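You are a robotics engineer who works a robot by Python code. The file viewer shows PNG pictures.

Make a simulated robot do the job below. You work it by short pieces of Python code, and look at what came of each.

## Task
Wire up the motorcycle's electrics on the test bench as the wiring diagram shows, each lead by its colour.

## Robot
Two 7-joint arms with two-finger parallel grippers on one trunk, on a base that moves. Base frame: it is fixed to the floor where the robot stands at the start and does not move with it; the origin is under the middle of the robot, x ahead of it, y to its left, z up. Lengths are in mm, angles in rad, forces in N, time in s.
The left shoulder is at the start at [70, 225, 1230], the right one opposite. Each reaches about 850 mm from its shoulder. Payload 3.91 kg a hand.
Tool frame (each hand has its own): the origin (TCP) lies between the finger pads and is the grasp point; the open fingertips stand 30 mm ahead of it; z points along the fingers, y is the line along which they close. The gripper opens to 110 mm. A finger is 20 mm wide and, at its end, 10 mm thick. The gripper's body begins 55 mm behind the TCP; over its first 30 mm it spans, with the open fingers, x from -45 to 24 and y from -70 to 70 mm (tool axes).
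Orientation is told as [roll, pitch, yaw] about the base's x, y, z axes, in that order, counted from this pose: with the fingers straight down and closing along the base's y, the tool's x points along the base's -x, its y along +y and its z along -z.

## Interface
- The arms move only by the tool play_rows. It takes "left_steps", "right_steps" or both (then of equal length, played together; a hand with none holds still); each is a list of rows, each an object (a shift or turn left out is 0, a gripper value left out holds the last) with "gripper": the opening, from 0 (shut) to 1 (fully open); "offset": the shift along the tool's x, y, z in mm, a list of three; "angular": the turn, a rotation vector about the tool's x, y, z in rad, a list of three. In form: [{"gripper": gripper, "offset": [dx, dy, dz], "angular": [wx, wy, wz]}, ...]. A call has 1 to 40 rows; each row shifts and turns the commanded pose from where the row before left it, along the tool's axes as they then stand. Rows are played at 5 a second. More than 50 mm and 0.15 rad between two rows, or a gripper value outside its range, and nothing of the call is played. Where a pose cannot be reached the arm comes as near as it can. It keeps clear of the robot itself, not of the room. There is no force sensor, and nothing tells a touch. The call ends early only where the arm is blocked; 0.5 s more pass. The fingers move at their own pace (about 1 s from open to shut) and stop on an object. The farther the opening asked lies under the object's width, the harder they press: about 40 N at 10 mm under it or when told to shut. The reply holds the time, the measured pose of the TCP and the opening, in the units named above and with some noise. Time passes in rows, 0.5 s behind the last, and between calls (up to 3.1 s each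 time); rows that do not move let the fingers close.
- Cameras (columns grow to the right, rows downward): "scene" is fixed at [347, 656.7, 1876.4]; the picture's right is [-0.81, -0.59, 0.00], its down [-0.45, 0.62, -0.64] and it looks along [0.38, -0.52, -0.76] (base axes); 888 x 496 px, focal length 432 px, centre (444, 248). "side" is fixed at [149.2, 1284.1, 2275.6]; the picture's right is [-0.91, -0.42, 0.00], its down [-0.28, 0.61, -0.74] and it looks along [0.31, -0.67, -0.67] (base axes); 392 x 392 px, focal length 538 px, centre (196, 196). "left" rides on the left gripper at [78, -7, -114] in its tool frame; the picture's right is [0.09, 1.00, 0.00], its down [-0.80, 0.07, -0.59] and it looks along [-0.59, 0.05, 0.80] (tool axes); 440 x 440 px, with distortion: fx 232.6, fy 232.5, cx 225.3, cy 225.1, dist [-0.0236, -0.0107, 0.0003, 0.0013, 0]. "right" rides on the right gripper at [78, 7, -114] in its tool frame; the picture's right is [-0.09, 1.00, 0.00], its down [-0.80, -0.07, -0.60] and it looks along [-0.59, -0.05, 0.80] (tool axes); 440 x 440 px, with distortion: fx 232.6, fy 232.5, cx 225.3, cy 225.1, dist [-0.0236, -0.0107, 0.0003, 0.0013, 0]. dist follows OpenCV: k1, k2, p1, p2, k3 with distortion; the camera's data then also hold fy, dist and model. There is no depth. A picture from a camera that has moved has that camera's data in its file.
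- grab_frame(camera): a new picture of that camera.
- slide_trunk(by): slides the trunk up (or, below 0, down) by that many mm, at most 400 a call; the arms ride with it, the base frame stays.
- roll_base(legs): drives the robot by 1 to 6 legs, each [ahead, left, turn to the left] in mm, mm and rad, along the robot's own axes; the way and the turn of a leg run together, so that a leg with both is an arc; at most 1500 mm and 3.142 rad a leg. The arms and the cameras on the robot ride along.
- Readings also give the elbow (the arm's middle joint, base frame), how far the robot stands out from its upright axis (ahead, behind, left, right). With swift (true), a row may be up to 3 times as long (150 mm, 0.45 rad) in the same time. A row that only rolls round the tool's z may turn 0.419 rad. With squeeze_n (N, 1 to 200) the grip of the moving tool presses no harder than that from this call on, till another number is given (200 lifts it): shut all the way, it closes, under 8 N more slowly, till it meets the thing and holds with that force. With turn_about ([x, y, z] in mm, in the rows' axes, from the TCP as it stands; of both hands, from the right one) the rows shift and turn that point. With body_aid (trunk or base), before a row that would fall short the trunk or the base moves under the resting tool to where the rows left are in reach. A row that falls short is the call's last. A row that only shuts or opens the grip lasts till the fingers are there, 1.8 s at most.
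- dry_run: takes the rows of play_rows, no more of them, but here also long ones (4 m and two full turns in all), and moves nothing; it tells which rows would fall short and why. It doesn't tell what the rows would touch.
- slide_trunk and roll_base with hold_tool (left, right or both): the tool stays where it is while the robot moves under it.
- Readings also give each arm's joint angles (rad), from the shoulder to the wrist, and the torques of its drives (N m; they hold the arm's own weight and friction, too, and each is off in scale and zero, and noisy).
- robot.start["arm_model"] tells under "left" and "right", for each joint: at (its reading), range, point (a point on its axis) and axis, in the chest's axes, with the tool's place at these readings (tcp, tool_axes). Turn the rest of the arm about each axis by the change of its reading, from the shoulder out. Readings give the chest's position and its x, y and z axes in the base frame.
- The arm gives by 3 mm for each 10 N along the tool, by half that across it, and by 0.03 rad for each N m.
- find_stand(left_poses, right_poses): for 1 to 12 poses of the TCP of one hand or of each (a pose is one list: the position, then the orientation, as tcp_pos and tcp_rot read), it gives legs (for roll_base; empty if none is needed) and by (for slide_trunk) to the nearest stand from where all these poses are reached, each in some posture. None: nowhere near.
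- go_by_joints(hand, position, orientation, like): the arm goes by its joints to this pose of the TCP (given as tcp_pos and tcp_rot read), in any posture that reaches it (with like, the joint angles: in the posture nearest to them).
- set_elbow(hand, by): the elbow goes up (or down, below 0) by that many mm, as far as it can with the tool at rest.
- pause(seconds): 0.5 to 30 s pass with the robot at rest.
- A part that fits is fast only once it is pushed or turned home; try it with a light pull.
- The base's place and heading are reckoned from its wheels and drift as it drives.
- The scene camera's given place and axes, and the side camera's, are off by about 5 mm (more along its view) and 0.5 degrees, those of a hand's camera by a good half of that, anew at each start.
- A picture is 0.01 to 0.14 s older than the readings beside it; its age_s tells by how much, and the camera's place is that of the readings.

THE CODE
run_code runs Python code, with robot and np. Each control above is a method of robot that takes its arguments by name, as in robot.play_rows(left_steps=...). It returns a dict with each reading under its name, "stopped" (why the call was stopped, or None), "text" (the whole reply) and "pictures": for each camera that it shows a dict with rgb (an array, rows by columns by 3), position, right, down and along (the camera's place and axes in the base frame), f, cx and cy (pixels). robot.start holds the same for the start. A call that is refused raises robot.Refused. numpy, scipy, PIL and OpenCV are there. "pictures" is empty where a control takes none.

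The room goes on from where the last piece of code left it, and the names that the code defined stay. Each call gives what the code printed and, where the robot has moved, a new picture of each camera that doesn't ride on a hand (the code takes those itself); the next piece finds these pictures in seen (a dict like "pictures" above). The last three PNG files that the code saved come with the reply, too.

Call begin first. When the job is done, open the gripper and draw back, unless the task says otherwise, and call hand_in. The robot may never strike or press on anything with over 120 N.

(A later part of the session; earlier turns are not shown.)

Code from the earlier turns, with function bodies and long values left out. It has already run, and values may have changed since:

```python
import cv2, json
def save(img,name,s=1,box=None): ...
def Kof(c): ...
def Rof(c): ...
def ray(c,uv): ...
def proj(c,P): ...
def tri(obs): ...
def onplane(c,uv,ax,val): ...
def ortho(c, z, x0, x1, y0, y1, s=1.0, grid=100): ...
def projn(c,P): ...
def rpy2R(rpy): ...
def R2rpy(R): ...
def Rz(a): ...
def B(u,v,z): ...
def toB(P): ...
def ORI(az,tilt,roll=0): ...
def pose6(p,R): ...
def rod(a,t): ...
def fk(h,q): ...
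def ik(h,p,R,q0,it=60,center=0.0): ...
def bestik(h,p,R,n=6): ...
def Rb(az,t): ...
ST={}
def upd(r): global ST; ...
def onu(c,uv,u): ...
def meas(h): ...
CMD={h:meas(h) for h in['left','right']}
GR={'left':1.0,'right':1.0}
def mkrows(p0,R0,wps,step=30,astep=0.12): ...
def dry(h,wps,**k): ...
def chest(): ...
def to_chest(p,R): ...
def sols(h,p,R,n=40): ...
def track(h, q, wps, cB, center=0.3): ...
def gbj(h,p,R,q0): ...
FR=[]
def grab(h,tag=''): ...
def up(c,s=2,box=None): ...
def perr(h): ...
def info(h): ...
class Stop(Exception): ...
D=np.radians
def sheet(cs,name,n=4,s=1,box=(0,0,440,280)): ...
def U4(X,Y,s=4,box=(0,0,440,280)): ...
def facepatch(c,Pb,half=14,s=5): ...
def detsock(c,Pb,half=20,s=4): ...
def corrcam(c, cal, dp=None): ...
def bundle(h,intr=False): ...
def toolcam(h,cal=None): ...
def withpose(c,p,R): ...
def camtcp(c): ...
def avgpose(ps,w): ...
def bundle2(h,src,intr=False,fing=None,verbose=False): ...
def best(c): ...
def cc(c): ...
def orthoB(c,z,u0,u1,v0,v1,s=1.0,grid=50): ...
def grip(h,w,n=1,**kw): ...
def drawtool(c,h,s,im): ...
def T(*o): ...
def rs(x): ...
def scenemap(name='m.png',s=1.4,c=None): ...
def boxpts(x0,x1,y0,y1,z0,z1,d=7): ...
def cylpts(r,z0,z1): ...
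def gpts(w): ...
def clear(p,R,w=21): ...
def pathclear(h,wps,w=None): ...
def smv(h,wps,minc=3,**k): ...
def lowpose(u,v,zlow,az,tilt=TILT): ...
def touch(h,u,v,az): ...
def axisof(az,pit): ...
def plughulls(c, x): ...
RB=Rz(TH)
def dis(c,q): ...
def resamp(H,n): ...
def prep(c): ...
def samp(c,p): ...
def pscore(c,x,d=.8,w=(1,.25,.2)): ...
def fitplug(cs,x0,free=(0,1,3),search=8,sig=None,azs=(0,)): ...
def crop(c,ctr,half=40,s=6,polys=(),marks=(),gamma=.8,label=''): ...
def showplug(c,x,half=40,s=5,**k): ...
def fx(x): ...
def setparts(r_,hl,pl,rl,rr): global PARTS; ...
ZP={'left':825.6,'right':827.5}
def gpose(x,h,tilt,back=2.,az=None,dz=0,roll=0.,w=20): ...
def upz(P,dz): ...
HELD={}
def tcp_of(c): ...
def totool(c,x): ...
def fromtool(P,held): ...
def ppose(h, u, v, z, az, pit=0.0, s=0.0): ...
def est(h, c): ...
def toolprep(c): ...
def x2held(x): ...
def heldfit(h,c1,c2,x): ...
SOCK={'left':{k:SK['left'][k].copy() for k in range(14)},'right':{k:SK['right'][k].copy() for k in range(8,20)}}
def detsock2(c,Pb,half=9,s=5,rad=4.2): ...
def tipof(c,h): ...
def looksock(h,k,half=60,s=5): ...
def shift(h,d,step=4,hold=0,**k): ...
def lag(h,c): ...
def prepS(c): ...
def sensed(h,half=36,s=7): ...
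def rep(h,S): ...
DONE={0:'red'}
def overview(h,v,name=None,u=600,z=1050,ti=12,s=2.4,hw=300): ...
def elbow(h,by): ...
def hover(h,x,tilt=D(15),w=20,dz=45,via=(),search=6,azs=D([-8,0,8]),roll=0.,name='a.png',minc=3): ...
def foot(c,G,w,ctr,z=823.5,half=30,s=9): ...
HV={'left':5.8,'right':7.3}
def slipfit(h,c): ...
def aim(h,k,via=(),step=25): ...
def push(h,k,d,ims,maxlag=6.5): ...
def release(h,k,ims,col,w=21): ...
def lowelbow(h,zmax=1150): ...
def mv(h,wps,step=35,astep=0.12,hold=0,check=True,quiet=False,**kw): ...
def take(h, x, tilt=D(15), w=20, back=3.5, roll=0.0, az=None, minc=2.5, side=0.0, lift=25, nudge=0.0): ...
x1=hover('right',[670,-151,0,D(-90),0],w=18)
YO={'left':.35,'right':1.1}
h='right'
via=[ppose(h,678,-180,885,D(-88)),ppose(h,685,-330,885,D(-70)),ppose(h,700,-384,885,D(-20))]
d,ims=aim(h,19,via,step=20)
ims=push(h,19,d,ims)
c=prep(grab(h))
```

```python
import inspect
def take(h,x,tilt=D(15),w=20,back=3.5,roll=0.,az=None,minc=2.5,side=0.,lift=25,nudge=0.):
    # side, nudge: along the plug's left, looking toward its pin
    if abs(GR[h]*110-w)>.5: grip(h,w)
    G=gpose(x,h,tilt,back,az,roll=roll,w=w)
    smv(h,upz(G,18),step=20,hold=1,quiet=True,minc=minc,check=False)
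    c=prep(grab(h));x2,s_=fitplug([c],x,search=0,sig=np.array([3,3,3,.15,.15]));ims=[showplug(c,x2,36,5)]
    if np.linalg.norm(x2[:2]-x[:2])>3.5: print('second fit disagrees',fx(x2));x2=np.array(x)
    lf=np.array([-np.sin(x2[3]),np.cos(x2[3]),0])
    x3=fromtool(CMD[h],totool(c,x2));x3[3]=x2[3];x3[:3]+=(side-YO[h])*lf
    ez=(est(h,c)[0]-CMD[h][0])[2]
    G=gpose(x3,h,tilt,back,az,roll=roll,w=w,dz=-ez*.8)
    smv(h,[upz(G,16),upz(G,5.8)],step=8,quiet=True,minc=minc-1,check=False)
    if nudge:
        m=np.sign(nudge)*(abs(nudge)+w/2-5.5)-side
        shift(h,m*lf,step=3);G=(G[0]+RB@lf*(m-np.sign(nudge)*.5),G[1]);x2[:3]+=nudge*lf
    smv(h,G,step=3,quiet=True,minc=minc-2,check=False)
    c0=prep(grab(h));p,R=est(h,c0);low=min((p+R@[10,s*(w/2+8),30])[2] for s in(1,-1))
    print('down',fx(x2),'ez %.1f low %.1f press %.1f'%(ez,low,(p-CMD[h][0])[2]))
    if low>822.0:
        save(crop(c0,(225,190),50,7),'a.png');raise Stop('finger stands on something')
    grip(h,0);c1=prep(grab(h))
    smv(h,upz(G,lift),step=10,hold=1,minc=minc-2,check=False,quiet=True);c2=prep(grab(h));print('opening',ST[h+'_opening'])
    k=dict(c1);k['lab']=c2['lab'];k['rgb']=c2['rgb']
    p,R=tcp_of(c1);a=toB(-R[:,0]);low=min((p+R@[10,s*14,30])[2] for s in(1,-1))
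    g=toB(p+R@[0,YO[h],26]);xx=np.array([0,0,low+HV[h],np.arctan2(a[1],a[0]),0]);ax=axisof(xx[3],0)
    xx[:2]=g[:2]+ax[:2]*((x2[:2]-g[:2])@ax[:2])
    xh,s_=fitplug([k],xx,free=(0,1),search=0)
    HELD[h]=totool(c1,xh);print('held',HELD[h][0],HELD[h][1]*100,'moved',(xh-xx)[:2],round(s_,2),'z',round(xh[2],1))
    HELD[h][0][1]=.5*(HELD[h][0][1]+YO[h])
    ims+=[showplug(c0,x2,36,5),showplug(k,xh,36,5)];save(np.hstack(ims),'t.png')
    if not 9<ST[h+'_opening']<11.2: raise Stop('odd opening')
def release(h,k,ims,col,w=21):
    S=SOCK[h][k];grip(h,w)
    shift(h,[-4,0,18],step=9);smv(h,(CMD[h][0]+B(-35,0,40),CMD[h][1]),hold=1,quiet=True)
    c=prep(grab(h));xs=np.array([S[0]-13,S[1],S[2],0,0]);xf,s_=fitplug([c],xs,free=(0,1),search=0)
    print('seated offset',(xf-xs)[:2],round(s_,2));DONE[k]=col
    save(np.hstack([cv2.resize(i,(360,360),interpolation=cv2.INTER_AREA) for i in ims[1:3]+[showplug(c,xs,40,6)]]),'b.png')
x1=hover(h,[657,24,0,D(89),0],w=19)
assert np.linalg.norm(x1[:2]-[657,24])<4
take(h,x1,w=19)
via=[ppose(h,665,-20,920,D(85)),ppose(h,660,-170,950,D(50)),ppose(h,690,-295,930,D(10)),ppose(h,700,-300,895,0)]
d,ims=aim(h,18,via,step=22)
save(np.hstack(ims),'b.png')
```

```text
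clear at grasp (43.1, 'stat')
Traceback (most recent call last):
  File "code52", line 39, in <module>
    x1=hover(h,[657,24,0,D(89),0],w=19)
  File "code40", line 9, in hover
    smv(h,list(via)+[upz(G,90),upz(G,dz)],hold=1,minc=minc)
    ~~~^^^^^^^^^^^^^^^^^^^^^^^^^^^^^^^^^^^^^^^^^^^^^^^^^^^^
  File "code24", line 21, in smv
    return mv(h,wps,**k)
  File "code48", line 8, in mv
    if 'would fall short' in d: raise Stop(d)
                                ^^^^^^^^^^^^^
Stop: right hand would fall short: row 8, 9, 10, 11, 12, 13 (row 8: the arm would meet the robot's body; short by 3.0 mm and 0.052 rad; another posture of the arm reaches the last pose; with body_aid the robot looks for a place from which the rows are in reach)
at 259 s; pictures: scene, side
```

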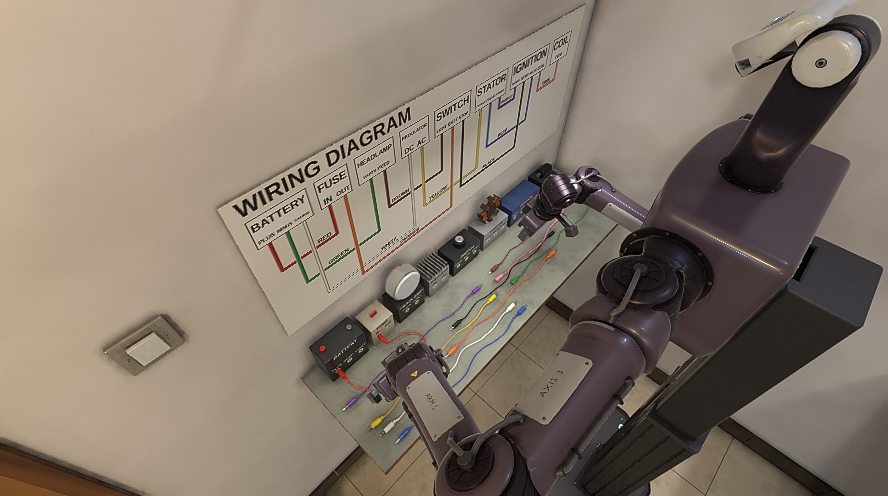

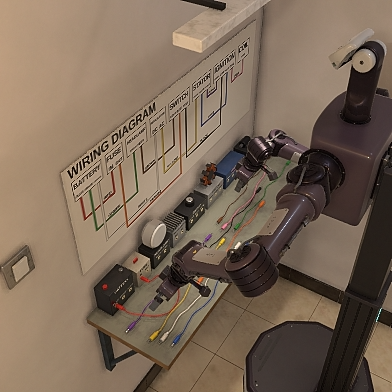

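```python
elbow(h,50)
x1=hover(h,[657,24,0,D(89),0],w=19)
assert np.linalg.norm(x1[:2]-[657,24])<4
take(h,x1,w=19)
via=[ppose(h,665,-20,920,D(85)),ppose(h,660,-170,950,D(50)),ppose(h,690,-295,930,D(10)),ppose(h,700,-300,895,0)]
d,ims=aim(h,18,via,step=22)
save(np.hstack(ims),'b.png')
```

```text
elbow right tcp [ 631.8  -50.3 1000.1] err [ 1.8 -0.3  0.1] aerr(mrad) [ 2. -1. -6.] open 18.5 q [-0.13  0.2  -0.4   2.05 -0.08 -1.56  0.53] elb [ 253. -209. 1106.] out 342.0
clear at grasp (43.1, 'stat')
Traceback (most recent call last):
  File "code53", line 2, in <module>
    x1=hover(h,[657,24,0,D(89),0],w=19)
  File "code40", line 9, in hover
    smv(h,list(via)+[upz(G,90),upz(G,dz)],hold=1,minc=minc)
    ~~~^^^^^^^^^^^^^^^^^^^^^^^^^^^^^^^^^^^^^^^^^^^^^^^^^^^^
  File "code24", line 21, in smv
    return mv(h,wps,**k)
  File "code48", line 8, in mv
    if 'would fall short' in d: raise Stop(d)
                                ^^^^^^^^^^^^^
Stop: right hand would fall short: row 8, 9, 10, 11, 12, 13 (row 8: the arm would meet the robot's body; short by 6.0 mm and 0.105 rad; another posture of the arm reaches the last pose; with body_aid the robot looks for a place from which the rows are in reach)
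at 260 s; pictures: scene, side
```

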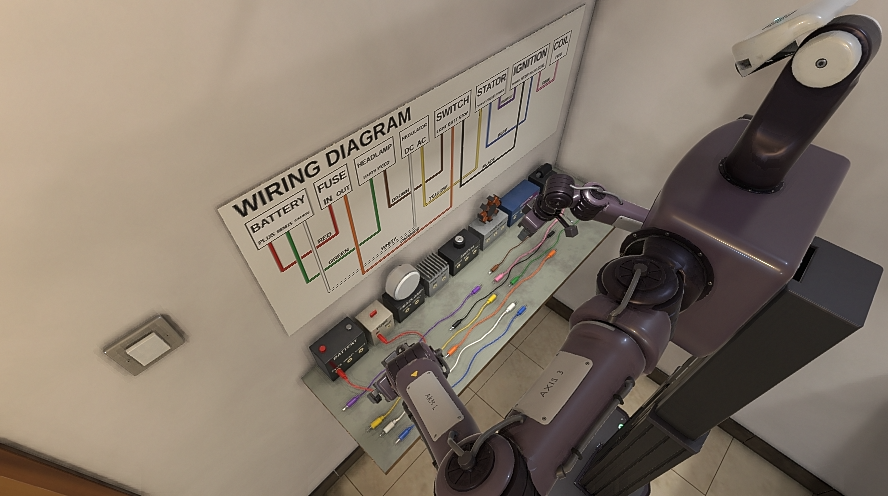

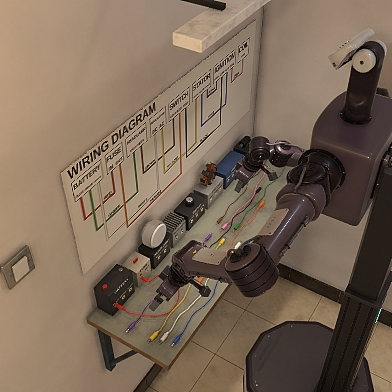

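```python
def fixposture(h,wps,by=60,n=4):
    for i in range(n+1):
        d=dry(h,wps,step=35,astep=.12)
        if 'would fall short' not in d: return True
        if i==n or (h=='right' and by>0 and toB(ST['right_elbow'])[1]<-350): print(d);return False
        elbow(h,by)
smv(h,(B(655,-10,950),ORI(D(10),D(15))))
G=gpose(np.array([657,24,0,D(89),0]),h,D(15))
print(fixposture(h,[upz(G,90),upz(G,45),G]))
```

```text
right tcp [657.2 -11.8 949.6] err [ 2.2 -1.8 -0.4] aerr(mrad) [-0. -5. -1.] open 18.5 q [-0.04  0.11 -0.43  1.81 -0.16 -1.46  0.43] elb [ 284. -183. 1101.] out 311.0
True
at 261 s; pictures: scene, side
```

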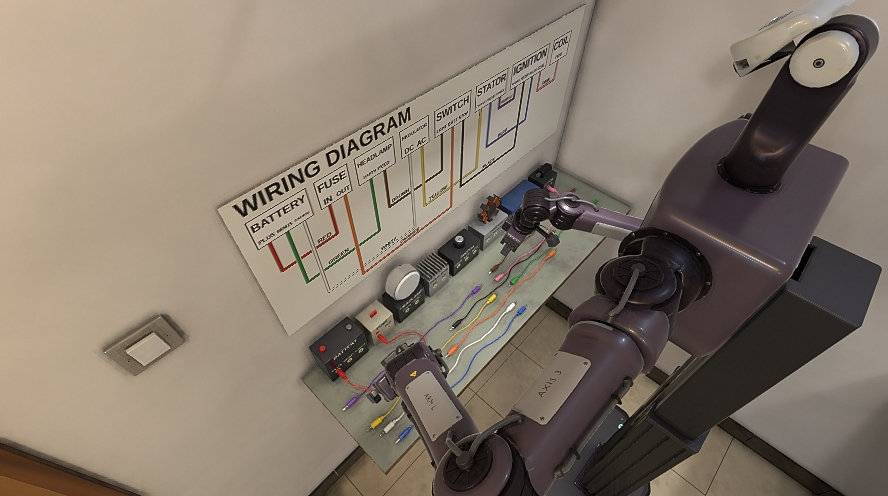

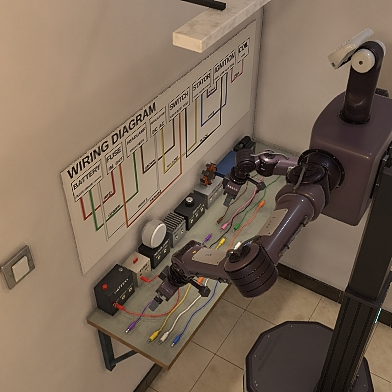

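```python
x1=hover(h,[657,24,0,D(89),0],w=19)
assert np.linalg.norm(x1[:2]-[657,24])<4
take(h,x1,w=19)
via=[ppose(h,665,-20,910,D(85)),ppose(h,670,-170,925,D(45)),ppose(h,690,-295,915,D(10)),ppose(h,700,-300,890,0)]
d,ims=aim(h,18,via,step=22)
save(np.hstack(ims),'b.png')
```

```text
clear at grasp (43.1, 'stat')
right tcp [659.9  14.4 894.4] err [ 3.  -1.  -1.2] aerr(mrad) [-3. -1. -7.] open 18.5 q [ 0.86  0.47 -1.37  1.37 -1.07 -0.37  0.67] elb [ 488. -279. 1225.] out 417.0
[653.5 21.2 827.5 az 88.3 pit 0.0] 0.44
Traceback (most recent call last):
  File "code55", line 2, in <module>
    assert np.linalg.norm(x1[:2]-[657,24])<4
           ^^^^^^^^^^^^^^^^^^^^^^^^^^^^^^^^^
AssertionError
at 268 s; pictures: scene, side, a.png
```

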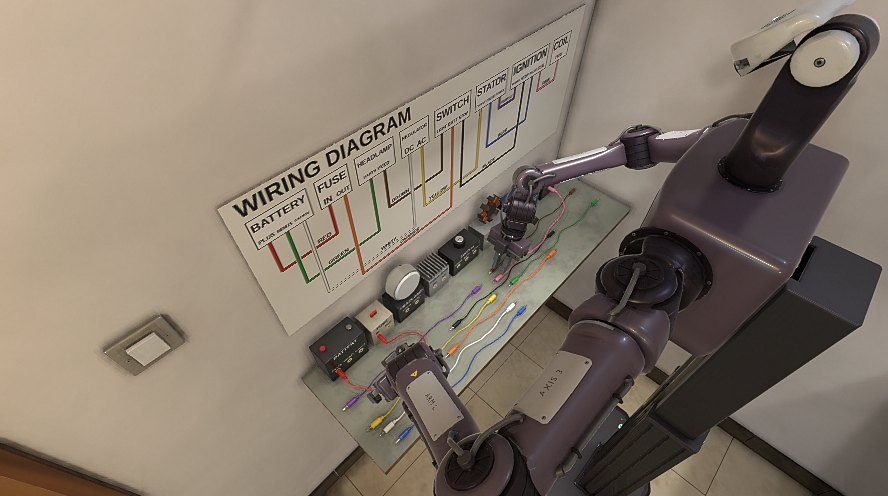

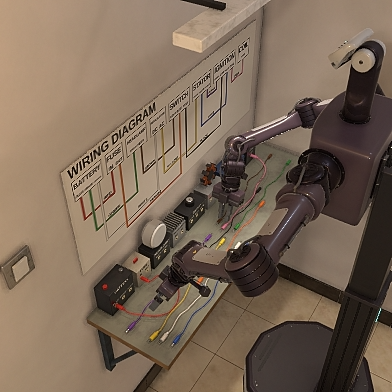

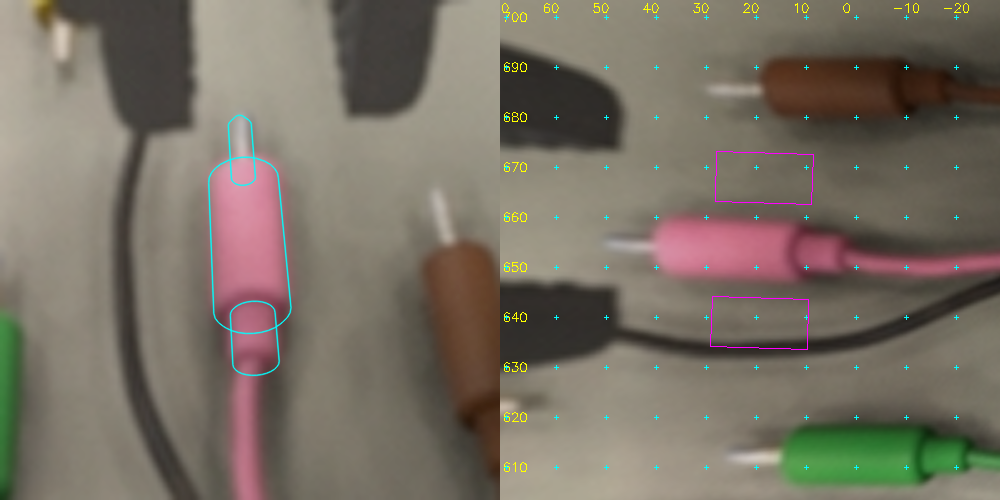

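```python
take(h,x1,w=18,nudge=-3)
via=[ppose(h,665,-20,910,D(85)),ppose(h,670,-170,925,D(45)),ppose(h,690,-295,915,D(10)),ppose(h,700,-300,890,0)]
d,ims=aim(h,18,via,step=22)
save(np.hstack(ims),'b.png')
```

```text
down [656.8 20.7 827.5 az 87.7 pit 0.0] ez -1.6 low 820.6 press 0.3
opening 10.3
held [-3.25  1.13 25.96] [-96.66   0.01  25.62] moved [-0.06 -0.68] 0.45 z 827.8
guard [ 374. -370. 1215.] 516.0
guard [ 323. -345. 1171.] 483.0
right tcp [ 708.  -302.1  879.7] err [-1.9 -0.7 -0.9] aerr(mrad) [-4. -2. -3.] open 10.3 q [ 0.18  0.63 -0.18  1.3  -0.96 -0.82  1.07] elb [ 342. -330. 1162.] out 479.0
Traceback (most recent call last):
  File "code56", line 3, in <module>
    d,ims=aim(h,18,via,step=22)
          ~~~^^^^^^^^^^^^^^^^^^
  File "code44", line 32, in aim
    c,tip,out,im=looksock(h,k,40,6);print('slip',slipfit(h,c));ims=[im]
                 ~~~~~~~~^^^^^^^^^^
  File "code35", line 29, in looksock
    uv,s_,P=detsock2(c,SOCK[h][j])
            ~~~~~~~~^^^^^^^^^^^^^^
  File "code35", line 20, in detsock2
    xs=x+sub(*sc_[y,x-1:x+2]);ys=y+sub(*sc_[y-1:y+2,x])
         ~~~^^^^^^^^^^^^^^^^^
TypeError: detsock2.<locals>.sub() missing 3 required positional arguments: 'a', 'b', and 'c_'
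at 283 s; pictures: scene, side, t.png
```

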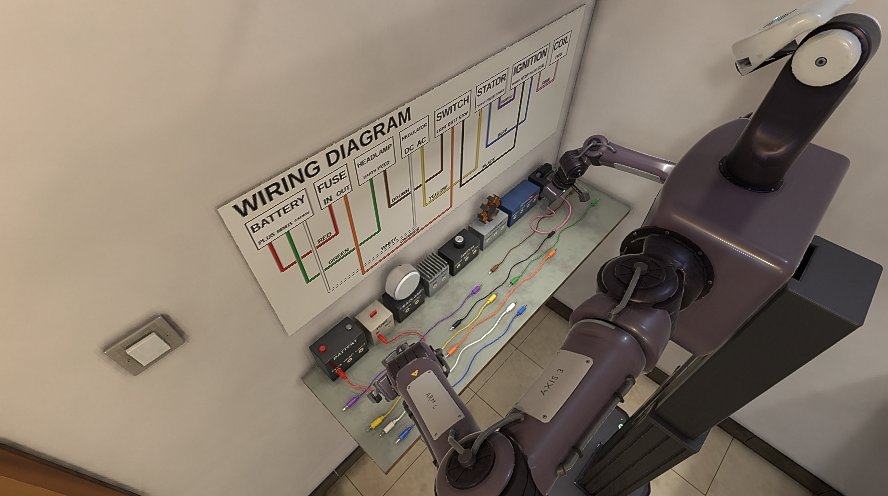

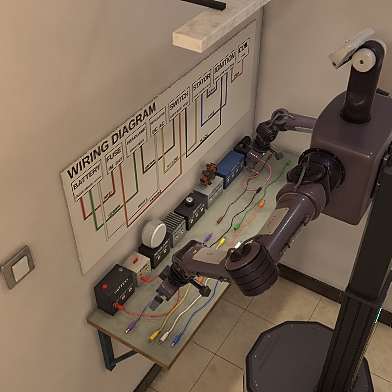

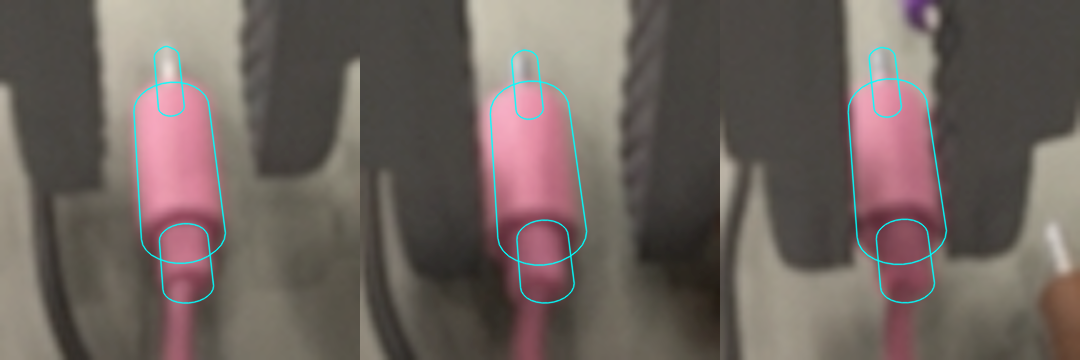

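```python
def looksock(h,k,half=60,s=5):
    c=prep(grab(h));tip,x=tipof(c,h);marks=[];out={}
    for j in SOCK[h]:
        if abs(SOCK[h][j][1]-SOCK[h][k][1])<80 and j not in DONE:
            try: uv,s_,P=detsock2(c,SOCK[h][j])
            except TypeError: continue
            if s_>.85: marks.append((uv,(0,255,0)));out[j]=(P,s_,uv)
    print('tip',tip,{j:((o[0]-SOCK[h][j])[1:].round(1).tolist(),round(o[1],2)) for j,o in out.items()})
    H=plughulls(c,x);marks.append((projn(c,B(SOCK[h][k][0],tip[1],tip[2]))[0],(255,0,255)))
    return c,tip,out,crop(c,H[2].mean(0),half,s,[(h_,(0,255,255)) for h_ in H],marks)
def aim2(h,k):
    c,tip,out,im=looksock(h,k,40,6);sl=slipfit(h,c);print('slip',sl);ims=[im]
    if k not in out or np.abs(sl).max()>1.5: save(im,'b.png');raise Stop('socket not seen, or plug slipped')
    d=out[k][0]-tip;shift(h,[d[0]-5.5,d[1],d[2]],hold=1)
    c,tip,out,im=looksock(h,k,40,6);ims.append(im)
    if k not in out: save(np.hstack(ims),'b.png');raise Stop('socket not seen')
    d=out[k][0]-tip;print('rest',d)
    if np.abs(d[1:]).max()>2: save(np.hstack(ims),'b.png');raise Stop('aim off')
    return d,ims
def aim(h,k,via=(),step=25):
    S=SOCK[h][k]
    smv(h,list(via)+[ppose(h,S[0]-28,S[1],S[2]+12,0,s=26)],step=step,quiet=True)
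    smv(h,ppose(h,S[0]-12,S[1],S[2],0,s=26),step=8,hold=1,check=False)
    return aim2(h,k)
d,ims=aim2(h,18)
ims=push(h,18,d,ims)
release(h,18,ims,'pink')
smv(h,(B(630,-220,990),ORI(0,D(20))));lowelbow(h,1135);grip(h,110)
c=prep(grab(h));save(orthoB(c,826,540,780,-520,60,2.4),'c.png')
```

```text
tip [ 745.06 -301.02  855.68] {16: ([-0.4, -0.3], 0.99), 17: ([0.0, -0.4], 0.99), 18: ([0.0, -0.5], 0.98)}
slip [0.22 0.08]
tip [ 753.52 -300.25  856.06] {16: ([-1.2, 0.7], 0.99), 17: ([-0.7, 0.6], 0.99), 18: ([-0.5, 0.5], 0.99)}
rest [ 4.18 -0.49  0.74]
depth/lag -0.6/-1.7,-0.3,0.6 0.3/-3.6,-0.0,0.9 7.5/0.4,0.1,1.5 7.6/-2.6,-0.2,1.2 9.2/-3.7,-0.3,1.8 12.9/-2.9,0.1,1.2 12.8/-4.8,0.1,1.2 12.4/-7.2,0.1,0.9 | tip [12.46 -0.59  0.68] slip [-0.03  0.09]
seated offset [-0.91 -0.26] 0.53
right tcp [ 629.7 -219.5  988.5] err [-0.3  0.5 -1.5] aerr(mrad) [-1.  1. -7.] open 21.4 q [-0.06  0.75 -0.1   1.98 -1.31 -0.93  1.71] elb [ 282. -358. 1176.] out 504.0
elbow right tcp [ 630.1 -219.6  988.3] err [ 0.1  0.4 -1.7] aerr(mrad) [-1.  2. -7.] open 21.4 q [-0.09  0.46  0.13  1.95 -1.46 -1.1   1.53] elb [ 274. -295. 1132.] out 424.0
at 297 s; pictures: scene, side, b.png, c.png
```

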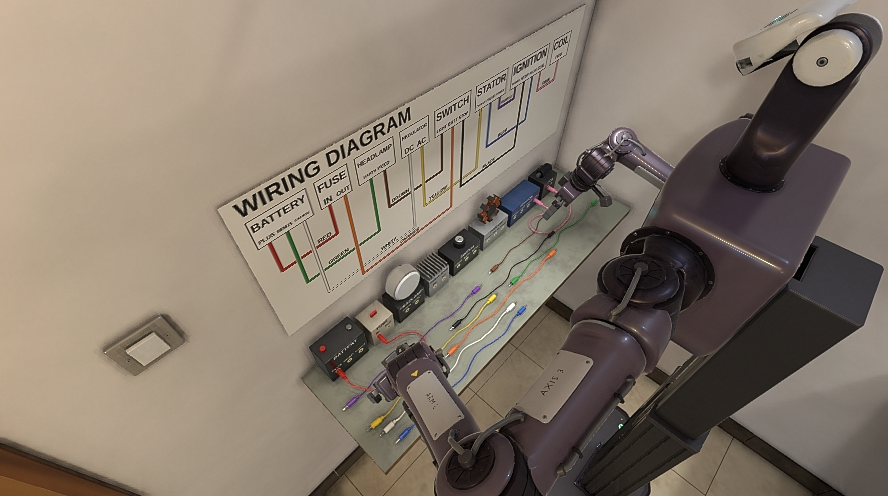

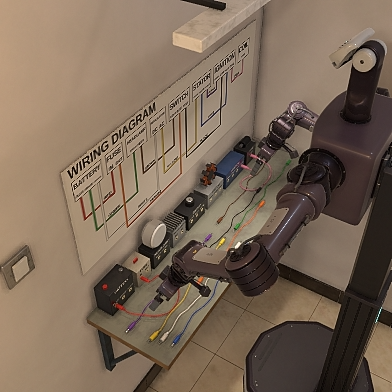

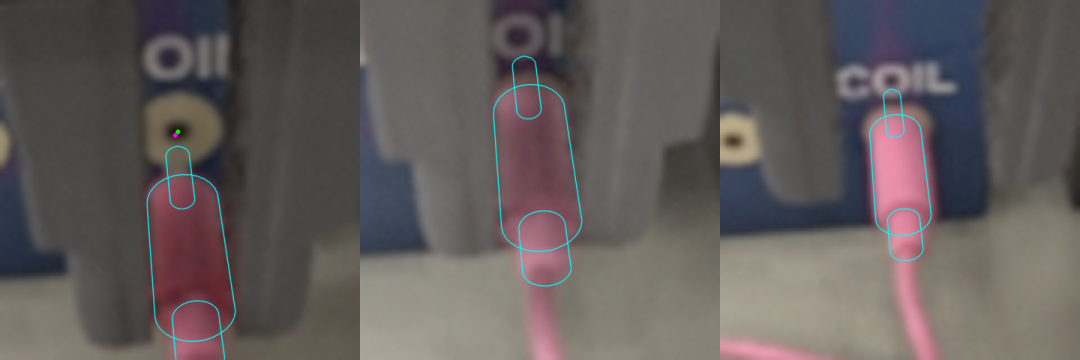

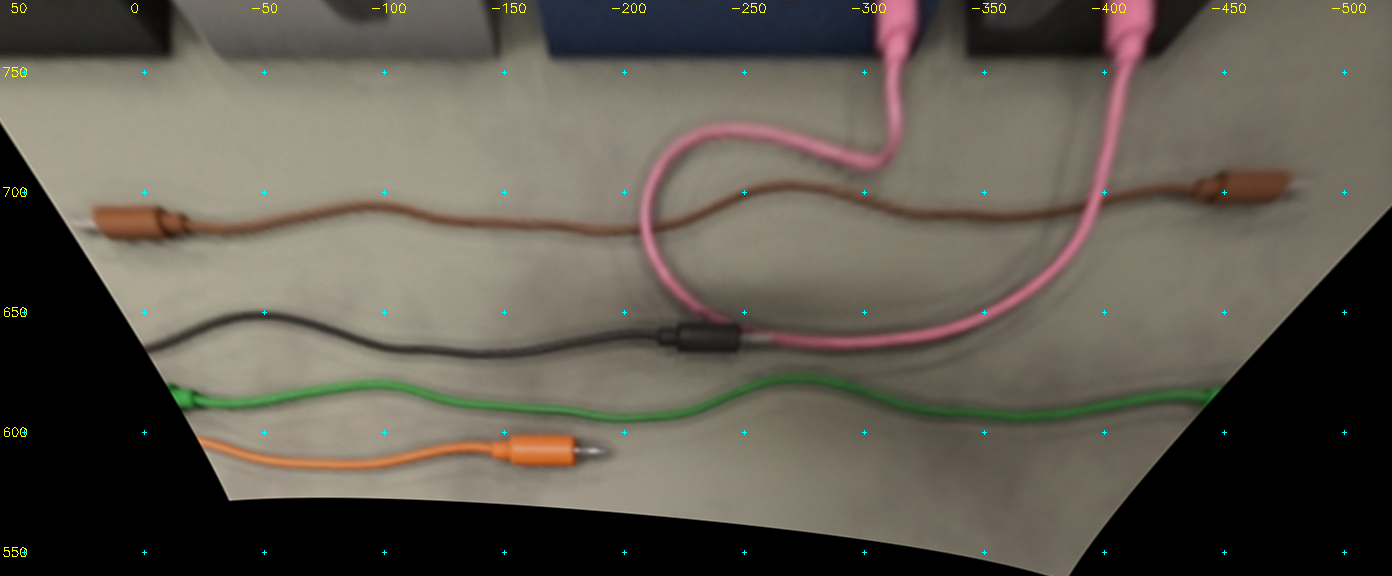

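```python
grip(h,19)
smv(h,(B(660,-60,940),ORI(D(-20),D(18))))
G=gpose(np.array([677,101,0,D(-91),0]),h,D(15))
print(fixposture(h,[upz(G,90),upz(G,45),G],by=-40,n=1))
x1=hover(h,[677,101,0,D(-91),0],w=19)
```

```text
right tcp [662.  -58.5 937.6] err [ 2.   1.5 -2.4] aerr(mrad) [-5.  1. -5.] open 19.3 q [ 0.12  0.31 -0.47  1.73 -0.86 -1.44  1.72] elb [ 331. -243. 1117.] out 379.0
elbow right tcp [661.4 -58.3 937.3] err [ 1.4  1.7 -2.7] aerr(mrad) [ 1.  2. -2.] open 19.3 q [ 0.04  0.15 -0.64  1.72  0.95 -1.42  0.05] elb [ 306. -189. 1102.] out 323.0
right hand would fall short: row 11, 12, 13, 14, 15 (row 11: the arm would meet the robot's body; short by 13.0 mm and 0.087 rad; the last pose is in reach with the trunk moved by -150.0 mm; with body_aid the robot looks for a place from which the rows are in reach)
False
clear at grasp (22.2, 'reg')
Traceback (most recent call last):
  File "code58", line 5, in <module>
    x1=hover(h,[677,101,0,D(-91),0],w=19)
  File "code40", line 9, in hover
    smv(h,list(via)+[upz(G,90),upz(G,dz)],hold=1,minc=minc)
    ~~~^^^^^^^^^^^^^^^^^^^^^^^^^^^^^^^^^^^^^^^^^^^^^^^^^^^^
  File "code24", line 21, in smv
    return mv(h,wps,**k)
  File "code48", line 8, in mv
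    if 'would fall short' in d: raise Stop(d)
                                ^^^^^^^^^^^^^
Stop: right hand would fall short: row 11, 12, 13 (row 11: the arm would meet the robot's body; short by 13.0 mm and 0.087 rad; the last pose is in reach with the trunk moved by -100.0 mm; with body_aid the robot looks for a place from which the rows are in reach)
at 302 s; pictures: scene, side
```

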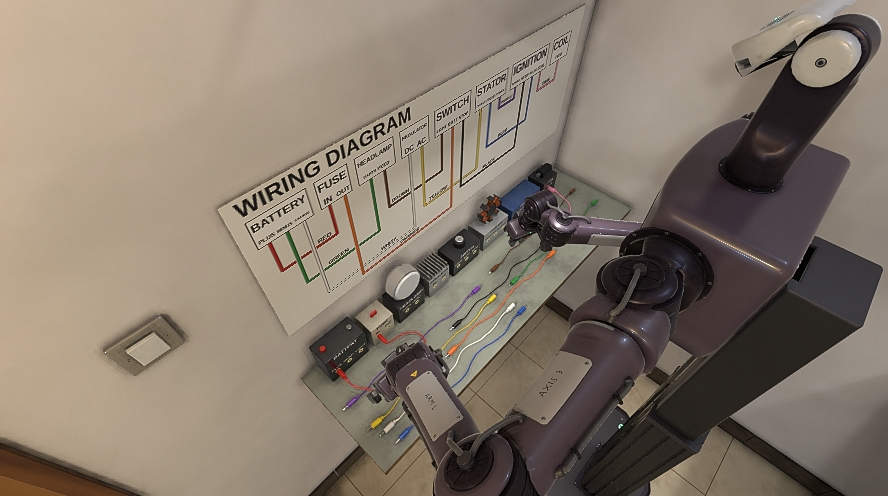

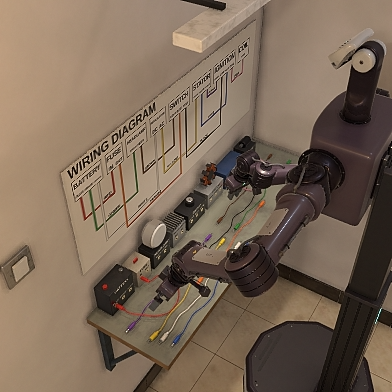

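```python
def trunk(by):
    r=upd(robot.slide_trunk(by=by,hold_tool='both'));print(r['stopped'],ST['chest position'])
    for h_ in('left','right'):
        print(info(h_))
        if np.linalg.norm(perr(h_)[0])>0: CMD[h_]=meas(h_)
trunk(-110)
print(dry(h,[upz(G,90),upz(G,45),G],step=35,astep=.12))
```

```text
None [218.9, 43.5, 1312.8]
left tcp [599.9 481.4 980.8] err [-0.1  1.4  0.8] aerr(mrad) [-3. -1.  3.] open 109.5 q [ 1.47  1.79 -1.83  2.16 -0.81 -0.31  1.81] elb [ 234.  587. 1313.] out 401.0
right tcp [660.3 -57.9 938.5] err [ 0.3  2.1 -1.5] aerr(mrad) [-0. -3. -4.] open 19.3 q [ 0.3   0.41 -0.91  1.91  1.07 -1.78  0.21] elb [ 373. -262. 1046.] out 401.0
right hand would fall short: row 14, 15 (row 14: the arm would meet the robot's body; short by 14.0 mm and 0.0 rad; the last pose is in reach with the trunk moved by -50.0 mm; with body_aid the robot looks for a place from which the rows are in reach)
at 303 s; pictures: scene, side
```

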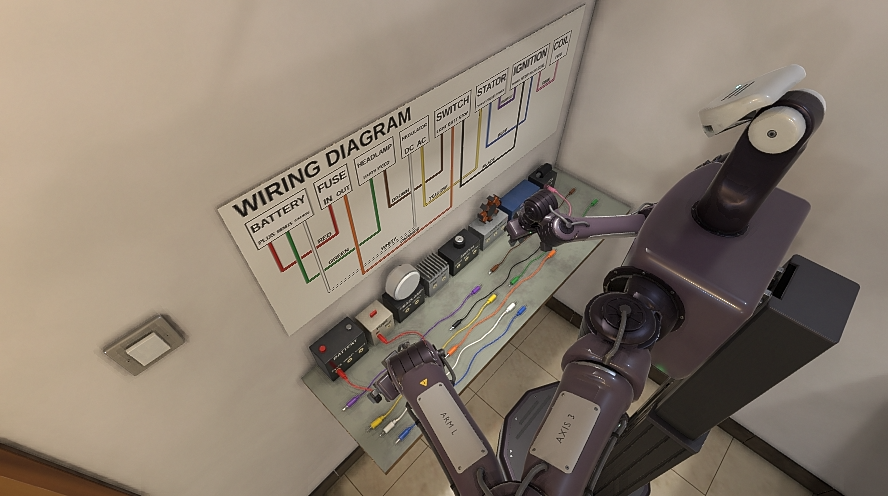

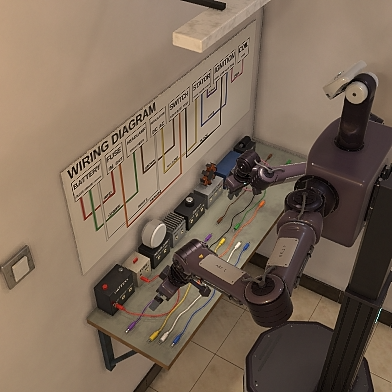

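```python
x=np.array([677,101,0,D(-91),0])
for ti,az in[(10,-91),(10,-84),(12,-84),(8,-88)]:
    G=gpose(x,h,D(ti),3.5,D(az),dz=-2);print(ti,az,dry(h,[upz(G,90),upz(G,45),G],step=20,astep=.12)[:140])
```

```text
10 -91 right hand would fall short: row 15, 16, 17 (row 15: the arm would meet the robot's body; short by 8.0 mm and 0.0 rad; the last pose is in r
10 -84 right hand would fall short: row 14, 15, 16 (row 14: the arm would meet the robot's body; short by 4.0 mm and 0.0 rad; the last pose is in r
12 -84 right hand would fall short: row 15, 16 (row 15: the arm would meet the robot's body; short by 14.0 mm and 0.0 rad; the last pose is in reac
8 -88 right hand would fall short: row 14, 15, 16 (row 14: the arm would meet the robot's body; short by 10.0 mm and 0.0 rad; the last pose is in
at 303 s; pictures: scene, side
```

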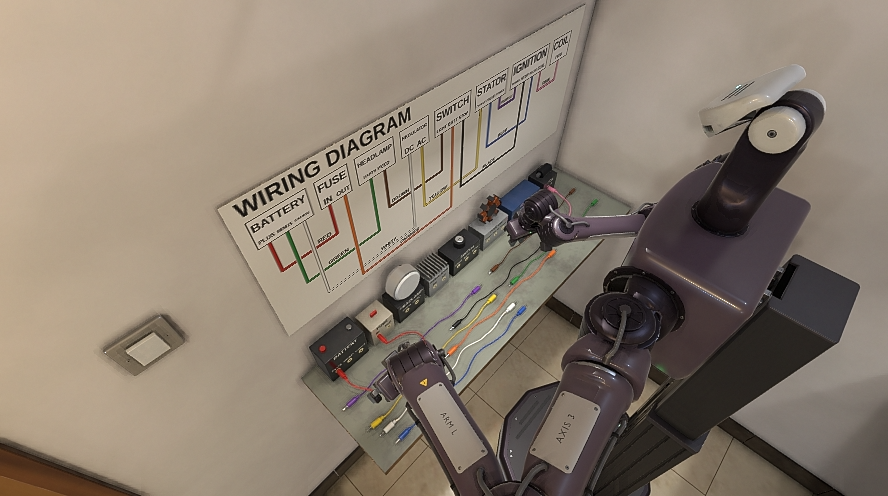

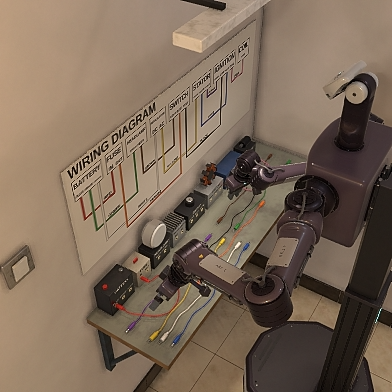

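```python
x1=hover(h,x,w=19,dz=50)
trunk(-55)
G=gpose(x1,h,D(15),3.5,dz=-3);print(dry(h,[G],step=10))
print(ST[h+'_joint angles'])
```

```text
clear at grasp (22.2, 'reg')
right tcp [678.9 107.4 900.1] err [ 1.8 -2.2 -0.5] aerr(mrad) [2. 3. 0.] open 19.3 q [ 0.5  -0.15 -0.9   1.25  0.4  -1.91  2.02] elb [ 431. -100. 1058.] out 284.0
[678.9 100.4 827.5 az -91.3 pit 0.0] 0.55
None [219.6, 44.0, 1270.4]
left tcp [600.  481.8 980.3] err [ 0.2  0.3 -0.5] aerr(mrad) [ 0. -2.  0.] open 109.5 q [ 1.53  1.83 -1.73  2.22 -0.98 -0.26  1.87] elb [ 226.  586. 1270.] out 284.0
right tcp [678.7 109.1 900.9] err [ 1.5 -0.5  0.3] aerr(mrad) [2. 3. 0.] open 19.3 q [ 0.54 -0.13 -0.9   1.33  0.38 -2.01  2.04] elb [ 441. -107. 1025.] out 284.0
right hand would fall short: row 6 (row 6: the arm would meet the robot's body; short by 4.0 mm and 0.0 rad; the last pose is in reach with the trunk moved by -50.0 mm; with body_aid the robot looks for a place from which the rows are in reach)
[0.536, -0.134, -0.895, 1.335, 0.384, -2.011, 2.037]
at 310 s; pictures: scene, side, a.png
```

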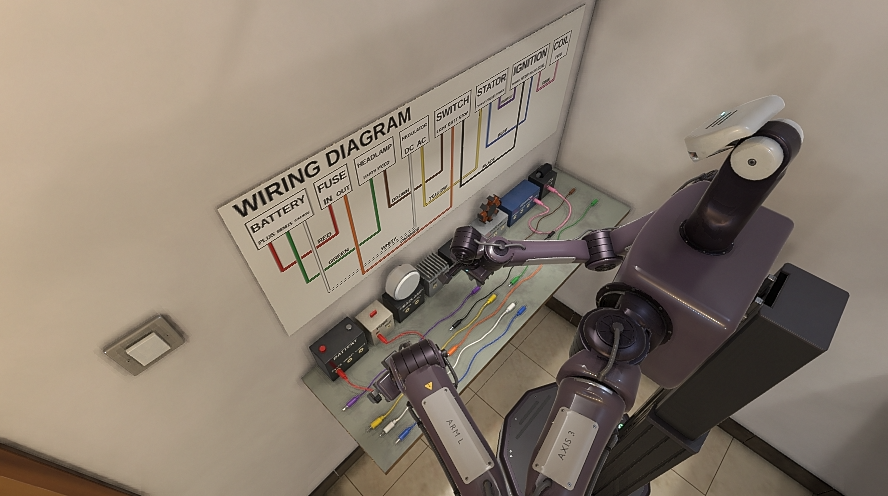

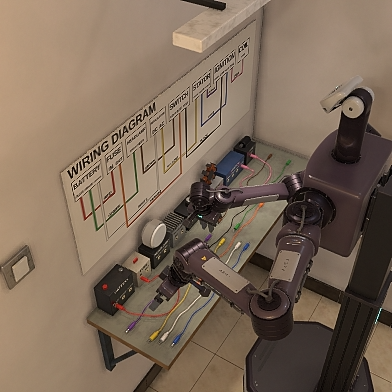

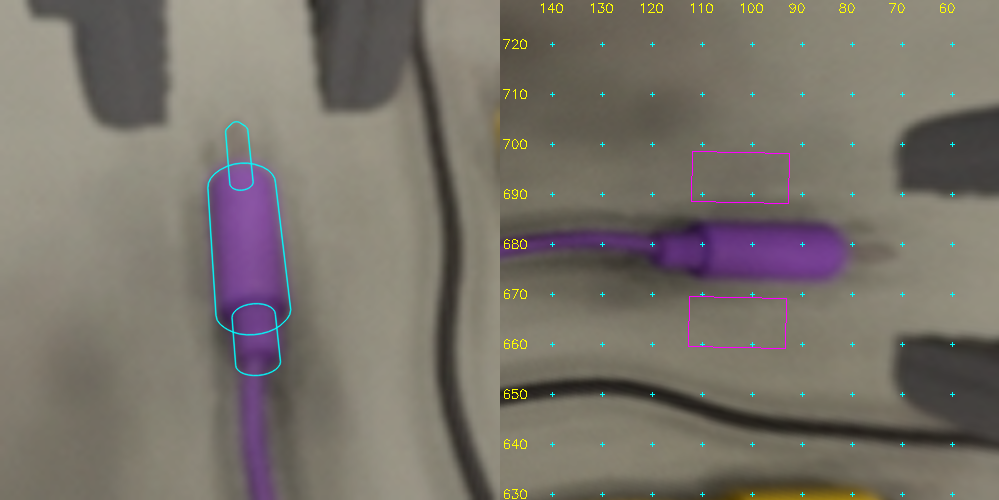

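```python
G=gpose(x1,h,D(12),3.5)
smv(h,upz(G,20),step=15)
d_=dry(h,[upz(G,-4)],step=6);print(d_)
if 'short' in d_:
    trunk(-35);d_=dry(h,[upz(G,-4)],step=6);print(d_)
if 'short' not in d_:
    take(h,x1,D(12),w=19)
```

```text
right tcp [677.6 108.1 869.7] err [-1.5 -1.  -0.7] aerr(mrad) [ 0. -2. -2.] open 19.3 q [ 0.47 -0.14 -0.86  1.31  0.4  -1.9   2.01] elb [ 424. -102. 1012.] out 284.0
every row is in reach
down [679.3 100.7 827.5 az -90.5 pit 0.0] ez -1.4 low 819.3 press -0.8
opening 10.5
held [-4.22  1.06 25.6 ] [-97.77   0.01  21.02] moved [-0.05 -1.01] 0.48 z 827.1
at 316 s; pictures: scene, side, t.png
```

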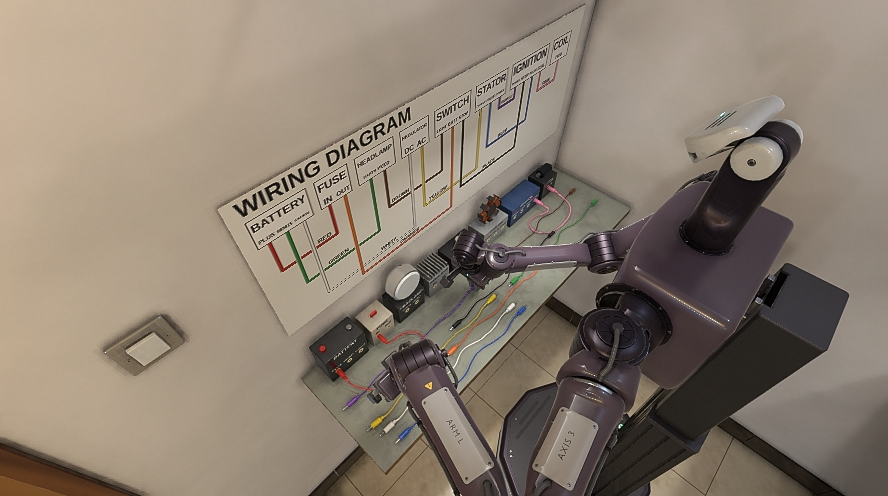

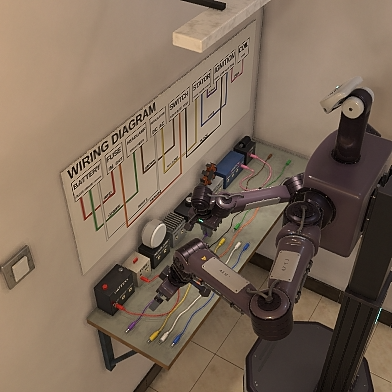

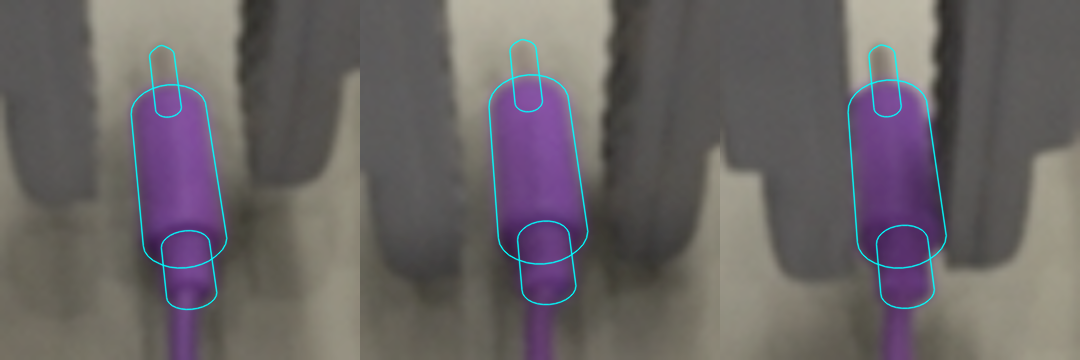

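```python
smv(h,[ppose(h,700,70,870,D(-85)),ppose(h,712,0,875,D(-65))],step=15)
trunk(135)
smv(h,[ppose(h,712,-150,885,D(-55)),ppose(h,705,-290,890,D(-50))],step=18)
```

```text
right tcp [705.3   8.3 898.6] err [-1.7  0.1 -0.5] aerr(mrad) [-4. -2. -3.] open 10.5 q [ 0.41  0.08 -0.72  1.58  0.34 -1.92  1.46] elb [ 411. -168. 1001.] out 303.0
None [220.1, 44.9, 1405.0]
left tcp [599.7 481.6 979.6] err [-0.3 -0.1 -0.7] aerr(mrad) [2. 2. 1.] open 109.5 q [ 1.31  1.62 -2.03  1.99 -0.44 -0.36  1.72] elb [ 284.  593. 1396.] out 288.0
right tcp [707.1   8.9 898.1] err [ 0.1  0.8 -1. ] aerr(mrad) [-4. -2. -5.] open 10.5 q [ 0.32  0.   -0.69  1.25  0.33 -1.54  1.47] elb [ 384. -145. 1128.] out 288.0
right tcp [ 697.9 -285.2  915.2] err [-0.2 -1.8  1.1] aerr(mrad) [-1.  1.  7.] open 10.4 q [ 0.05  0.16  0.13  1.52 -0.05 -1.44  0.79] elb [ 314. -208. 1110.] out 395.0
at 326 s; pictures: scene, side
```

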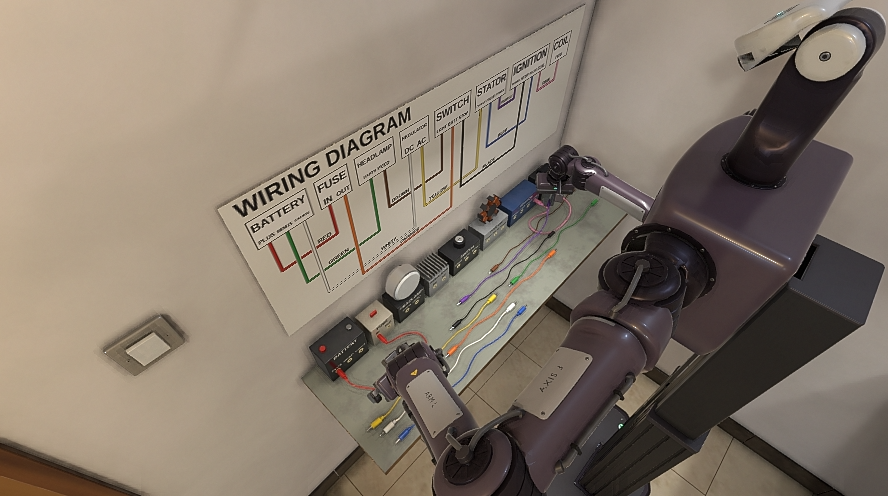

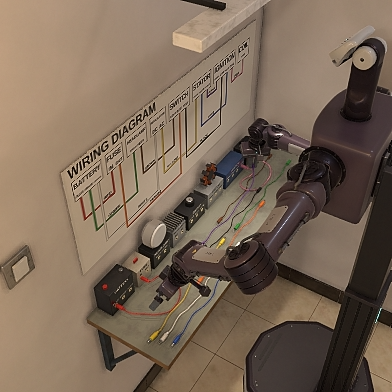

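```python
smv(h,[ppose(h,698,-345,892,D(-50))],step=18)
via=[ppose(h,690,-270,930,D(-25)),ppose(h,695,-195,905,0)]
d,ims=aim(h,15,via,step=22)
ims=push(h,15,d,ims)
release(h,15,ims,'purple')
smv(h,(B(630,-60,990),ORI(0,D(20))));grip(h,110)
c=prep(grab(h));save(orthoB(c,827,560,780,-340,240,2.4),'c.png')
```

```text
right tcp [ 692.2 -339.9  914.8] err [ 1.1 -1.4 -1.3] aerr(mrad) [-1.  1.  7.] open 10.4 q [ 0.07  0.16  0.28  1.49 -0.12 -1.42  0.7 ] elb [ 318. -210. 1112.] out 450.0
right tcp [ 710.8 -191.6  882.1] err [ 0.9 -1.4  1.1] aerr(mrad) [-1.  2. -3.] open 10.4 q [ 0.06  0.11  0.06  1.45 -0.43 -1.28  0.37] elb [ 315. -194. 1110.] out 333.0
tip [ 746.07 -190.01  857.14] {14: ([0.5, 0.5], 0.99), 15: ([0.3, 0.4], 0.9), 17: ([0.8, 0.4], 0.99)}
slip [-1.83  0.25]
Traceback (most recent call last):
  File "code64", line 3, in <module>
    d,ims=aim(h,15,via,step=22)
          ~~~^^^^^^^^^^^^^^^^^^
  File "code57", line 24, in aim
    return aim2(h,k)
  File "code57", line 13, in aim2
    if k not in out or np.abs(sl).max()>1.5: save(im,'b.png');raise Stop('socket not seen, or plug slipped')
                                                              ^^^^^^^^^^^^^^^^^^^^^^^^^^^^^^^^^^^^^^^^^^^^^^
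Stop: socket not seen, or plug slipped
at 333 s; pictures: scene, side, b.png
```

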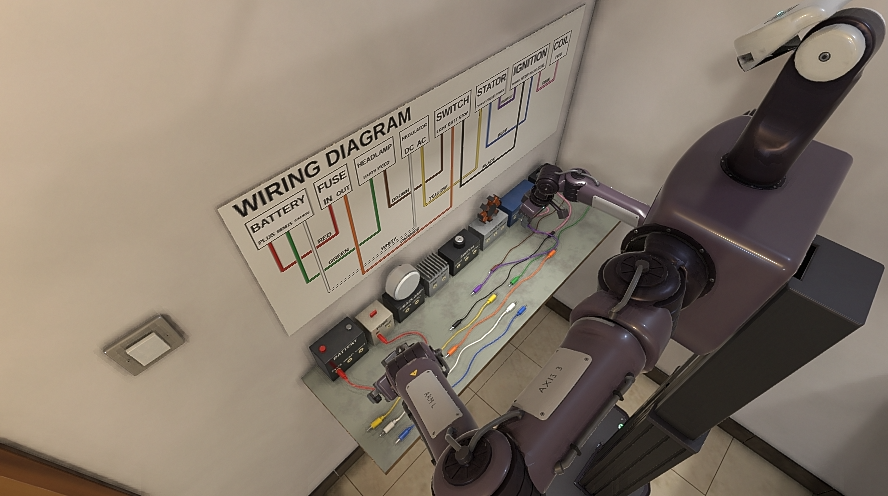

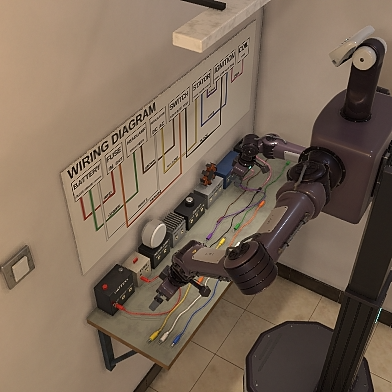

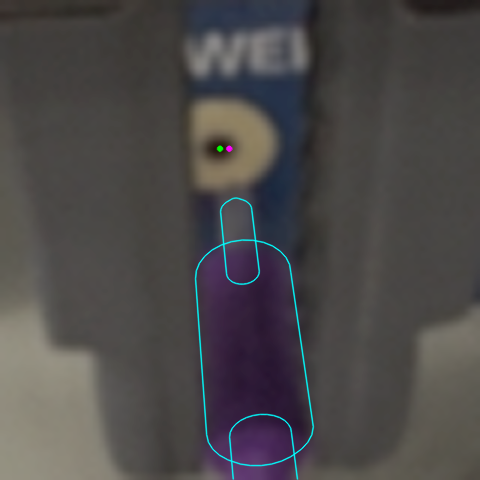

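```python
def inhand(c,half=42,s=6,g=.55):
    k=prepS(FR[c['id']]);x=fromtool(est(c['hand'],k),HELD[c['hand']]);return showplug(k,x,half,s,gamma=g),crop(k,plughulls(k,x)[0].mean(0),half,s,gamma=g)
a=inhand(FR[-2]);b=inhand(FR[-1]);print(FR[-2]['open'],FR[-1]['open'])
save(np.vstack([np.hstack([a[0],b[0]]),np.hstack([a[1],b[1]])]),'a.png')
```

```text
10.5 10.4
at 333 s; pictures: a.png
```

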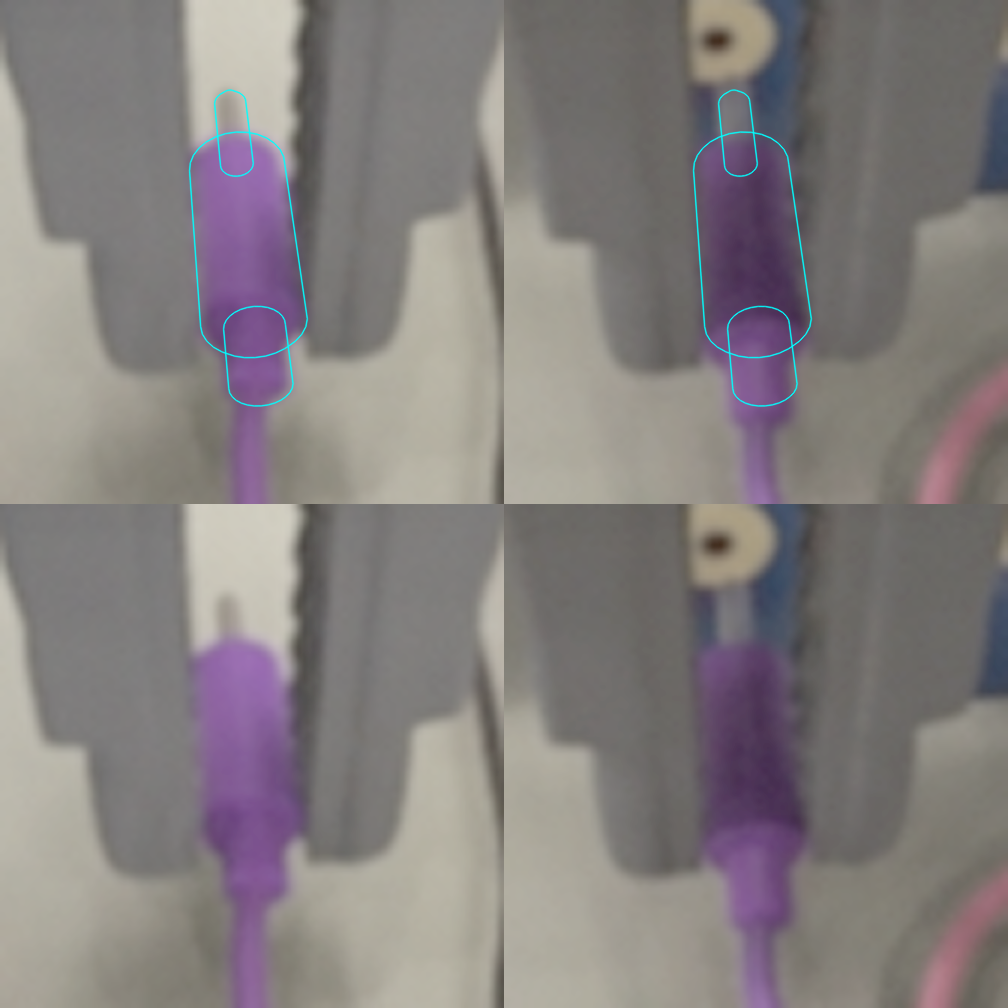

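```python
def putdown(h,u,v,az,via=(),w=19,dz=1.5):
    P=ppose(h,u,v,ZP[h]+dz,az)
    smv(h,list(via)+[upz(P,30)],step=15,quiet=True);smv(h,[upz(P,8),P],step=8,hold=1,check=False,quiet=True)
    grip(h,w);smv(h,upz(P,45),step=15,hold=1,check=False)
    c=prep(grab(h));x1,s_=fitplug([c],[u,v,ZP[h],az,0],search=8,azs=D([-24,-12,0,12,24]));print(fx(x1),round(s_,2))
    save(np.hstack([showplug(c,x1,50,5),orthoB(c,825,u-50,u+50,v-50,v+50,5,10)]),'a.png');return x1
x1=putdown(h,722,-135,0,via=[ppose(h,715,-180,868,0)])
```

```text
right tcp [ 711.  -138.5  898.1] err [-1.5 -2.5 -0. ] aerr(mrad) [1. 1. 4.] open 19.2 q [ 0.06  0.09 -0.07  1.51 -0.36 -1.34  0.42] elb [ 317. -181. 1109.] out 301.0
[722.3 -136.9 827.5 az 45.0 pit 0.0] 0.5
at 342 s; pictures: scene, side, a.png
```

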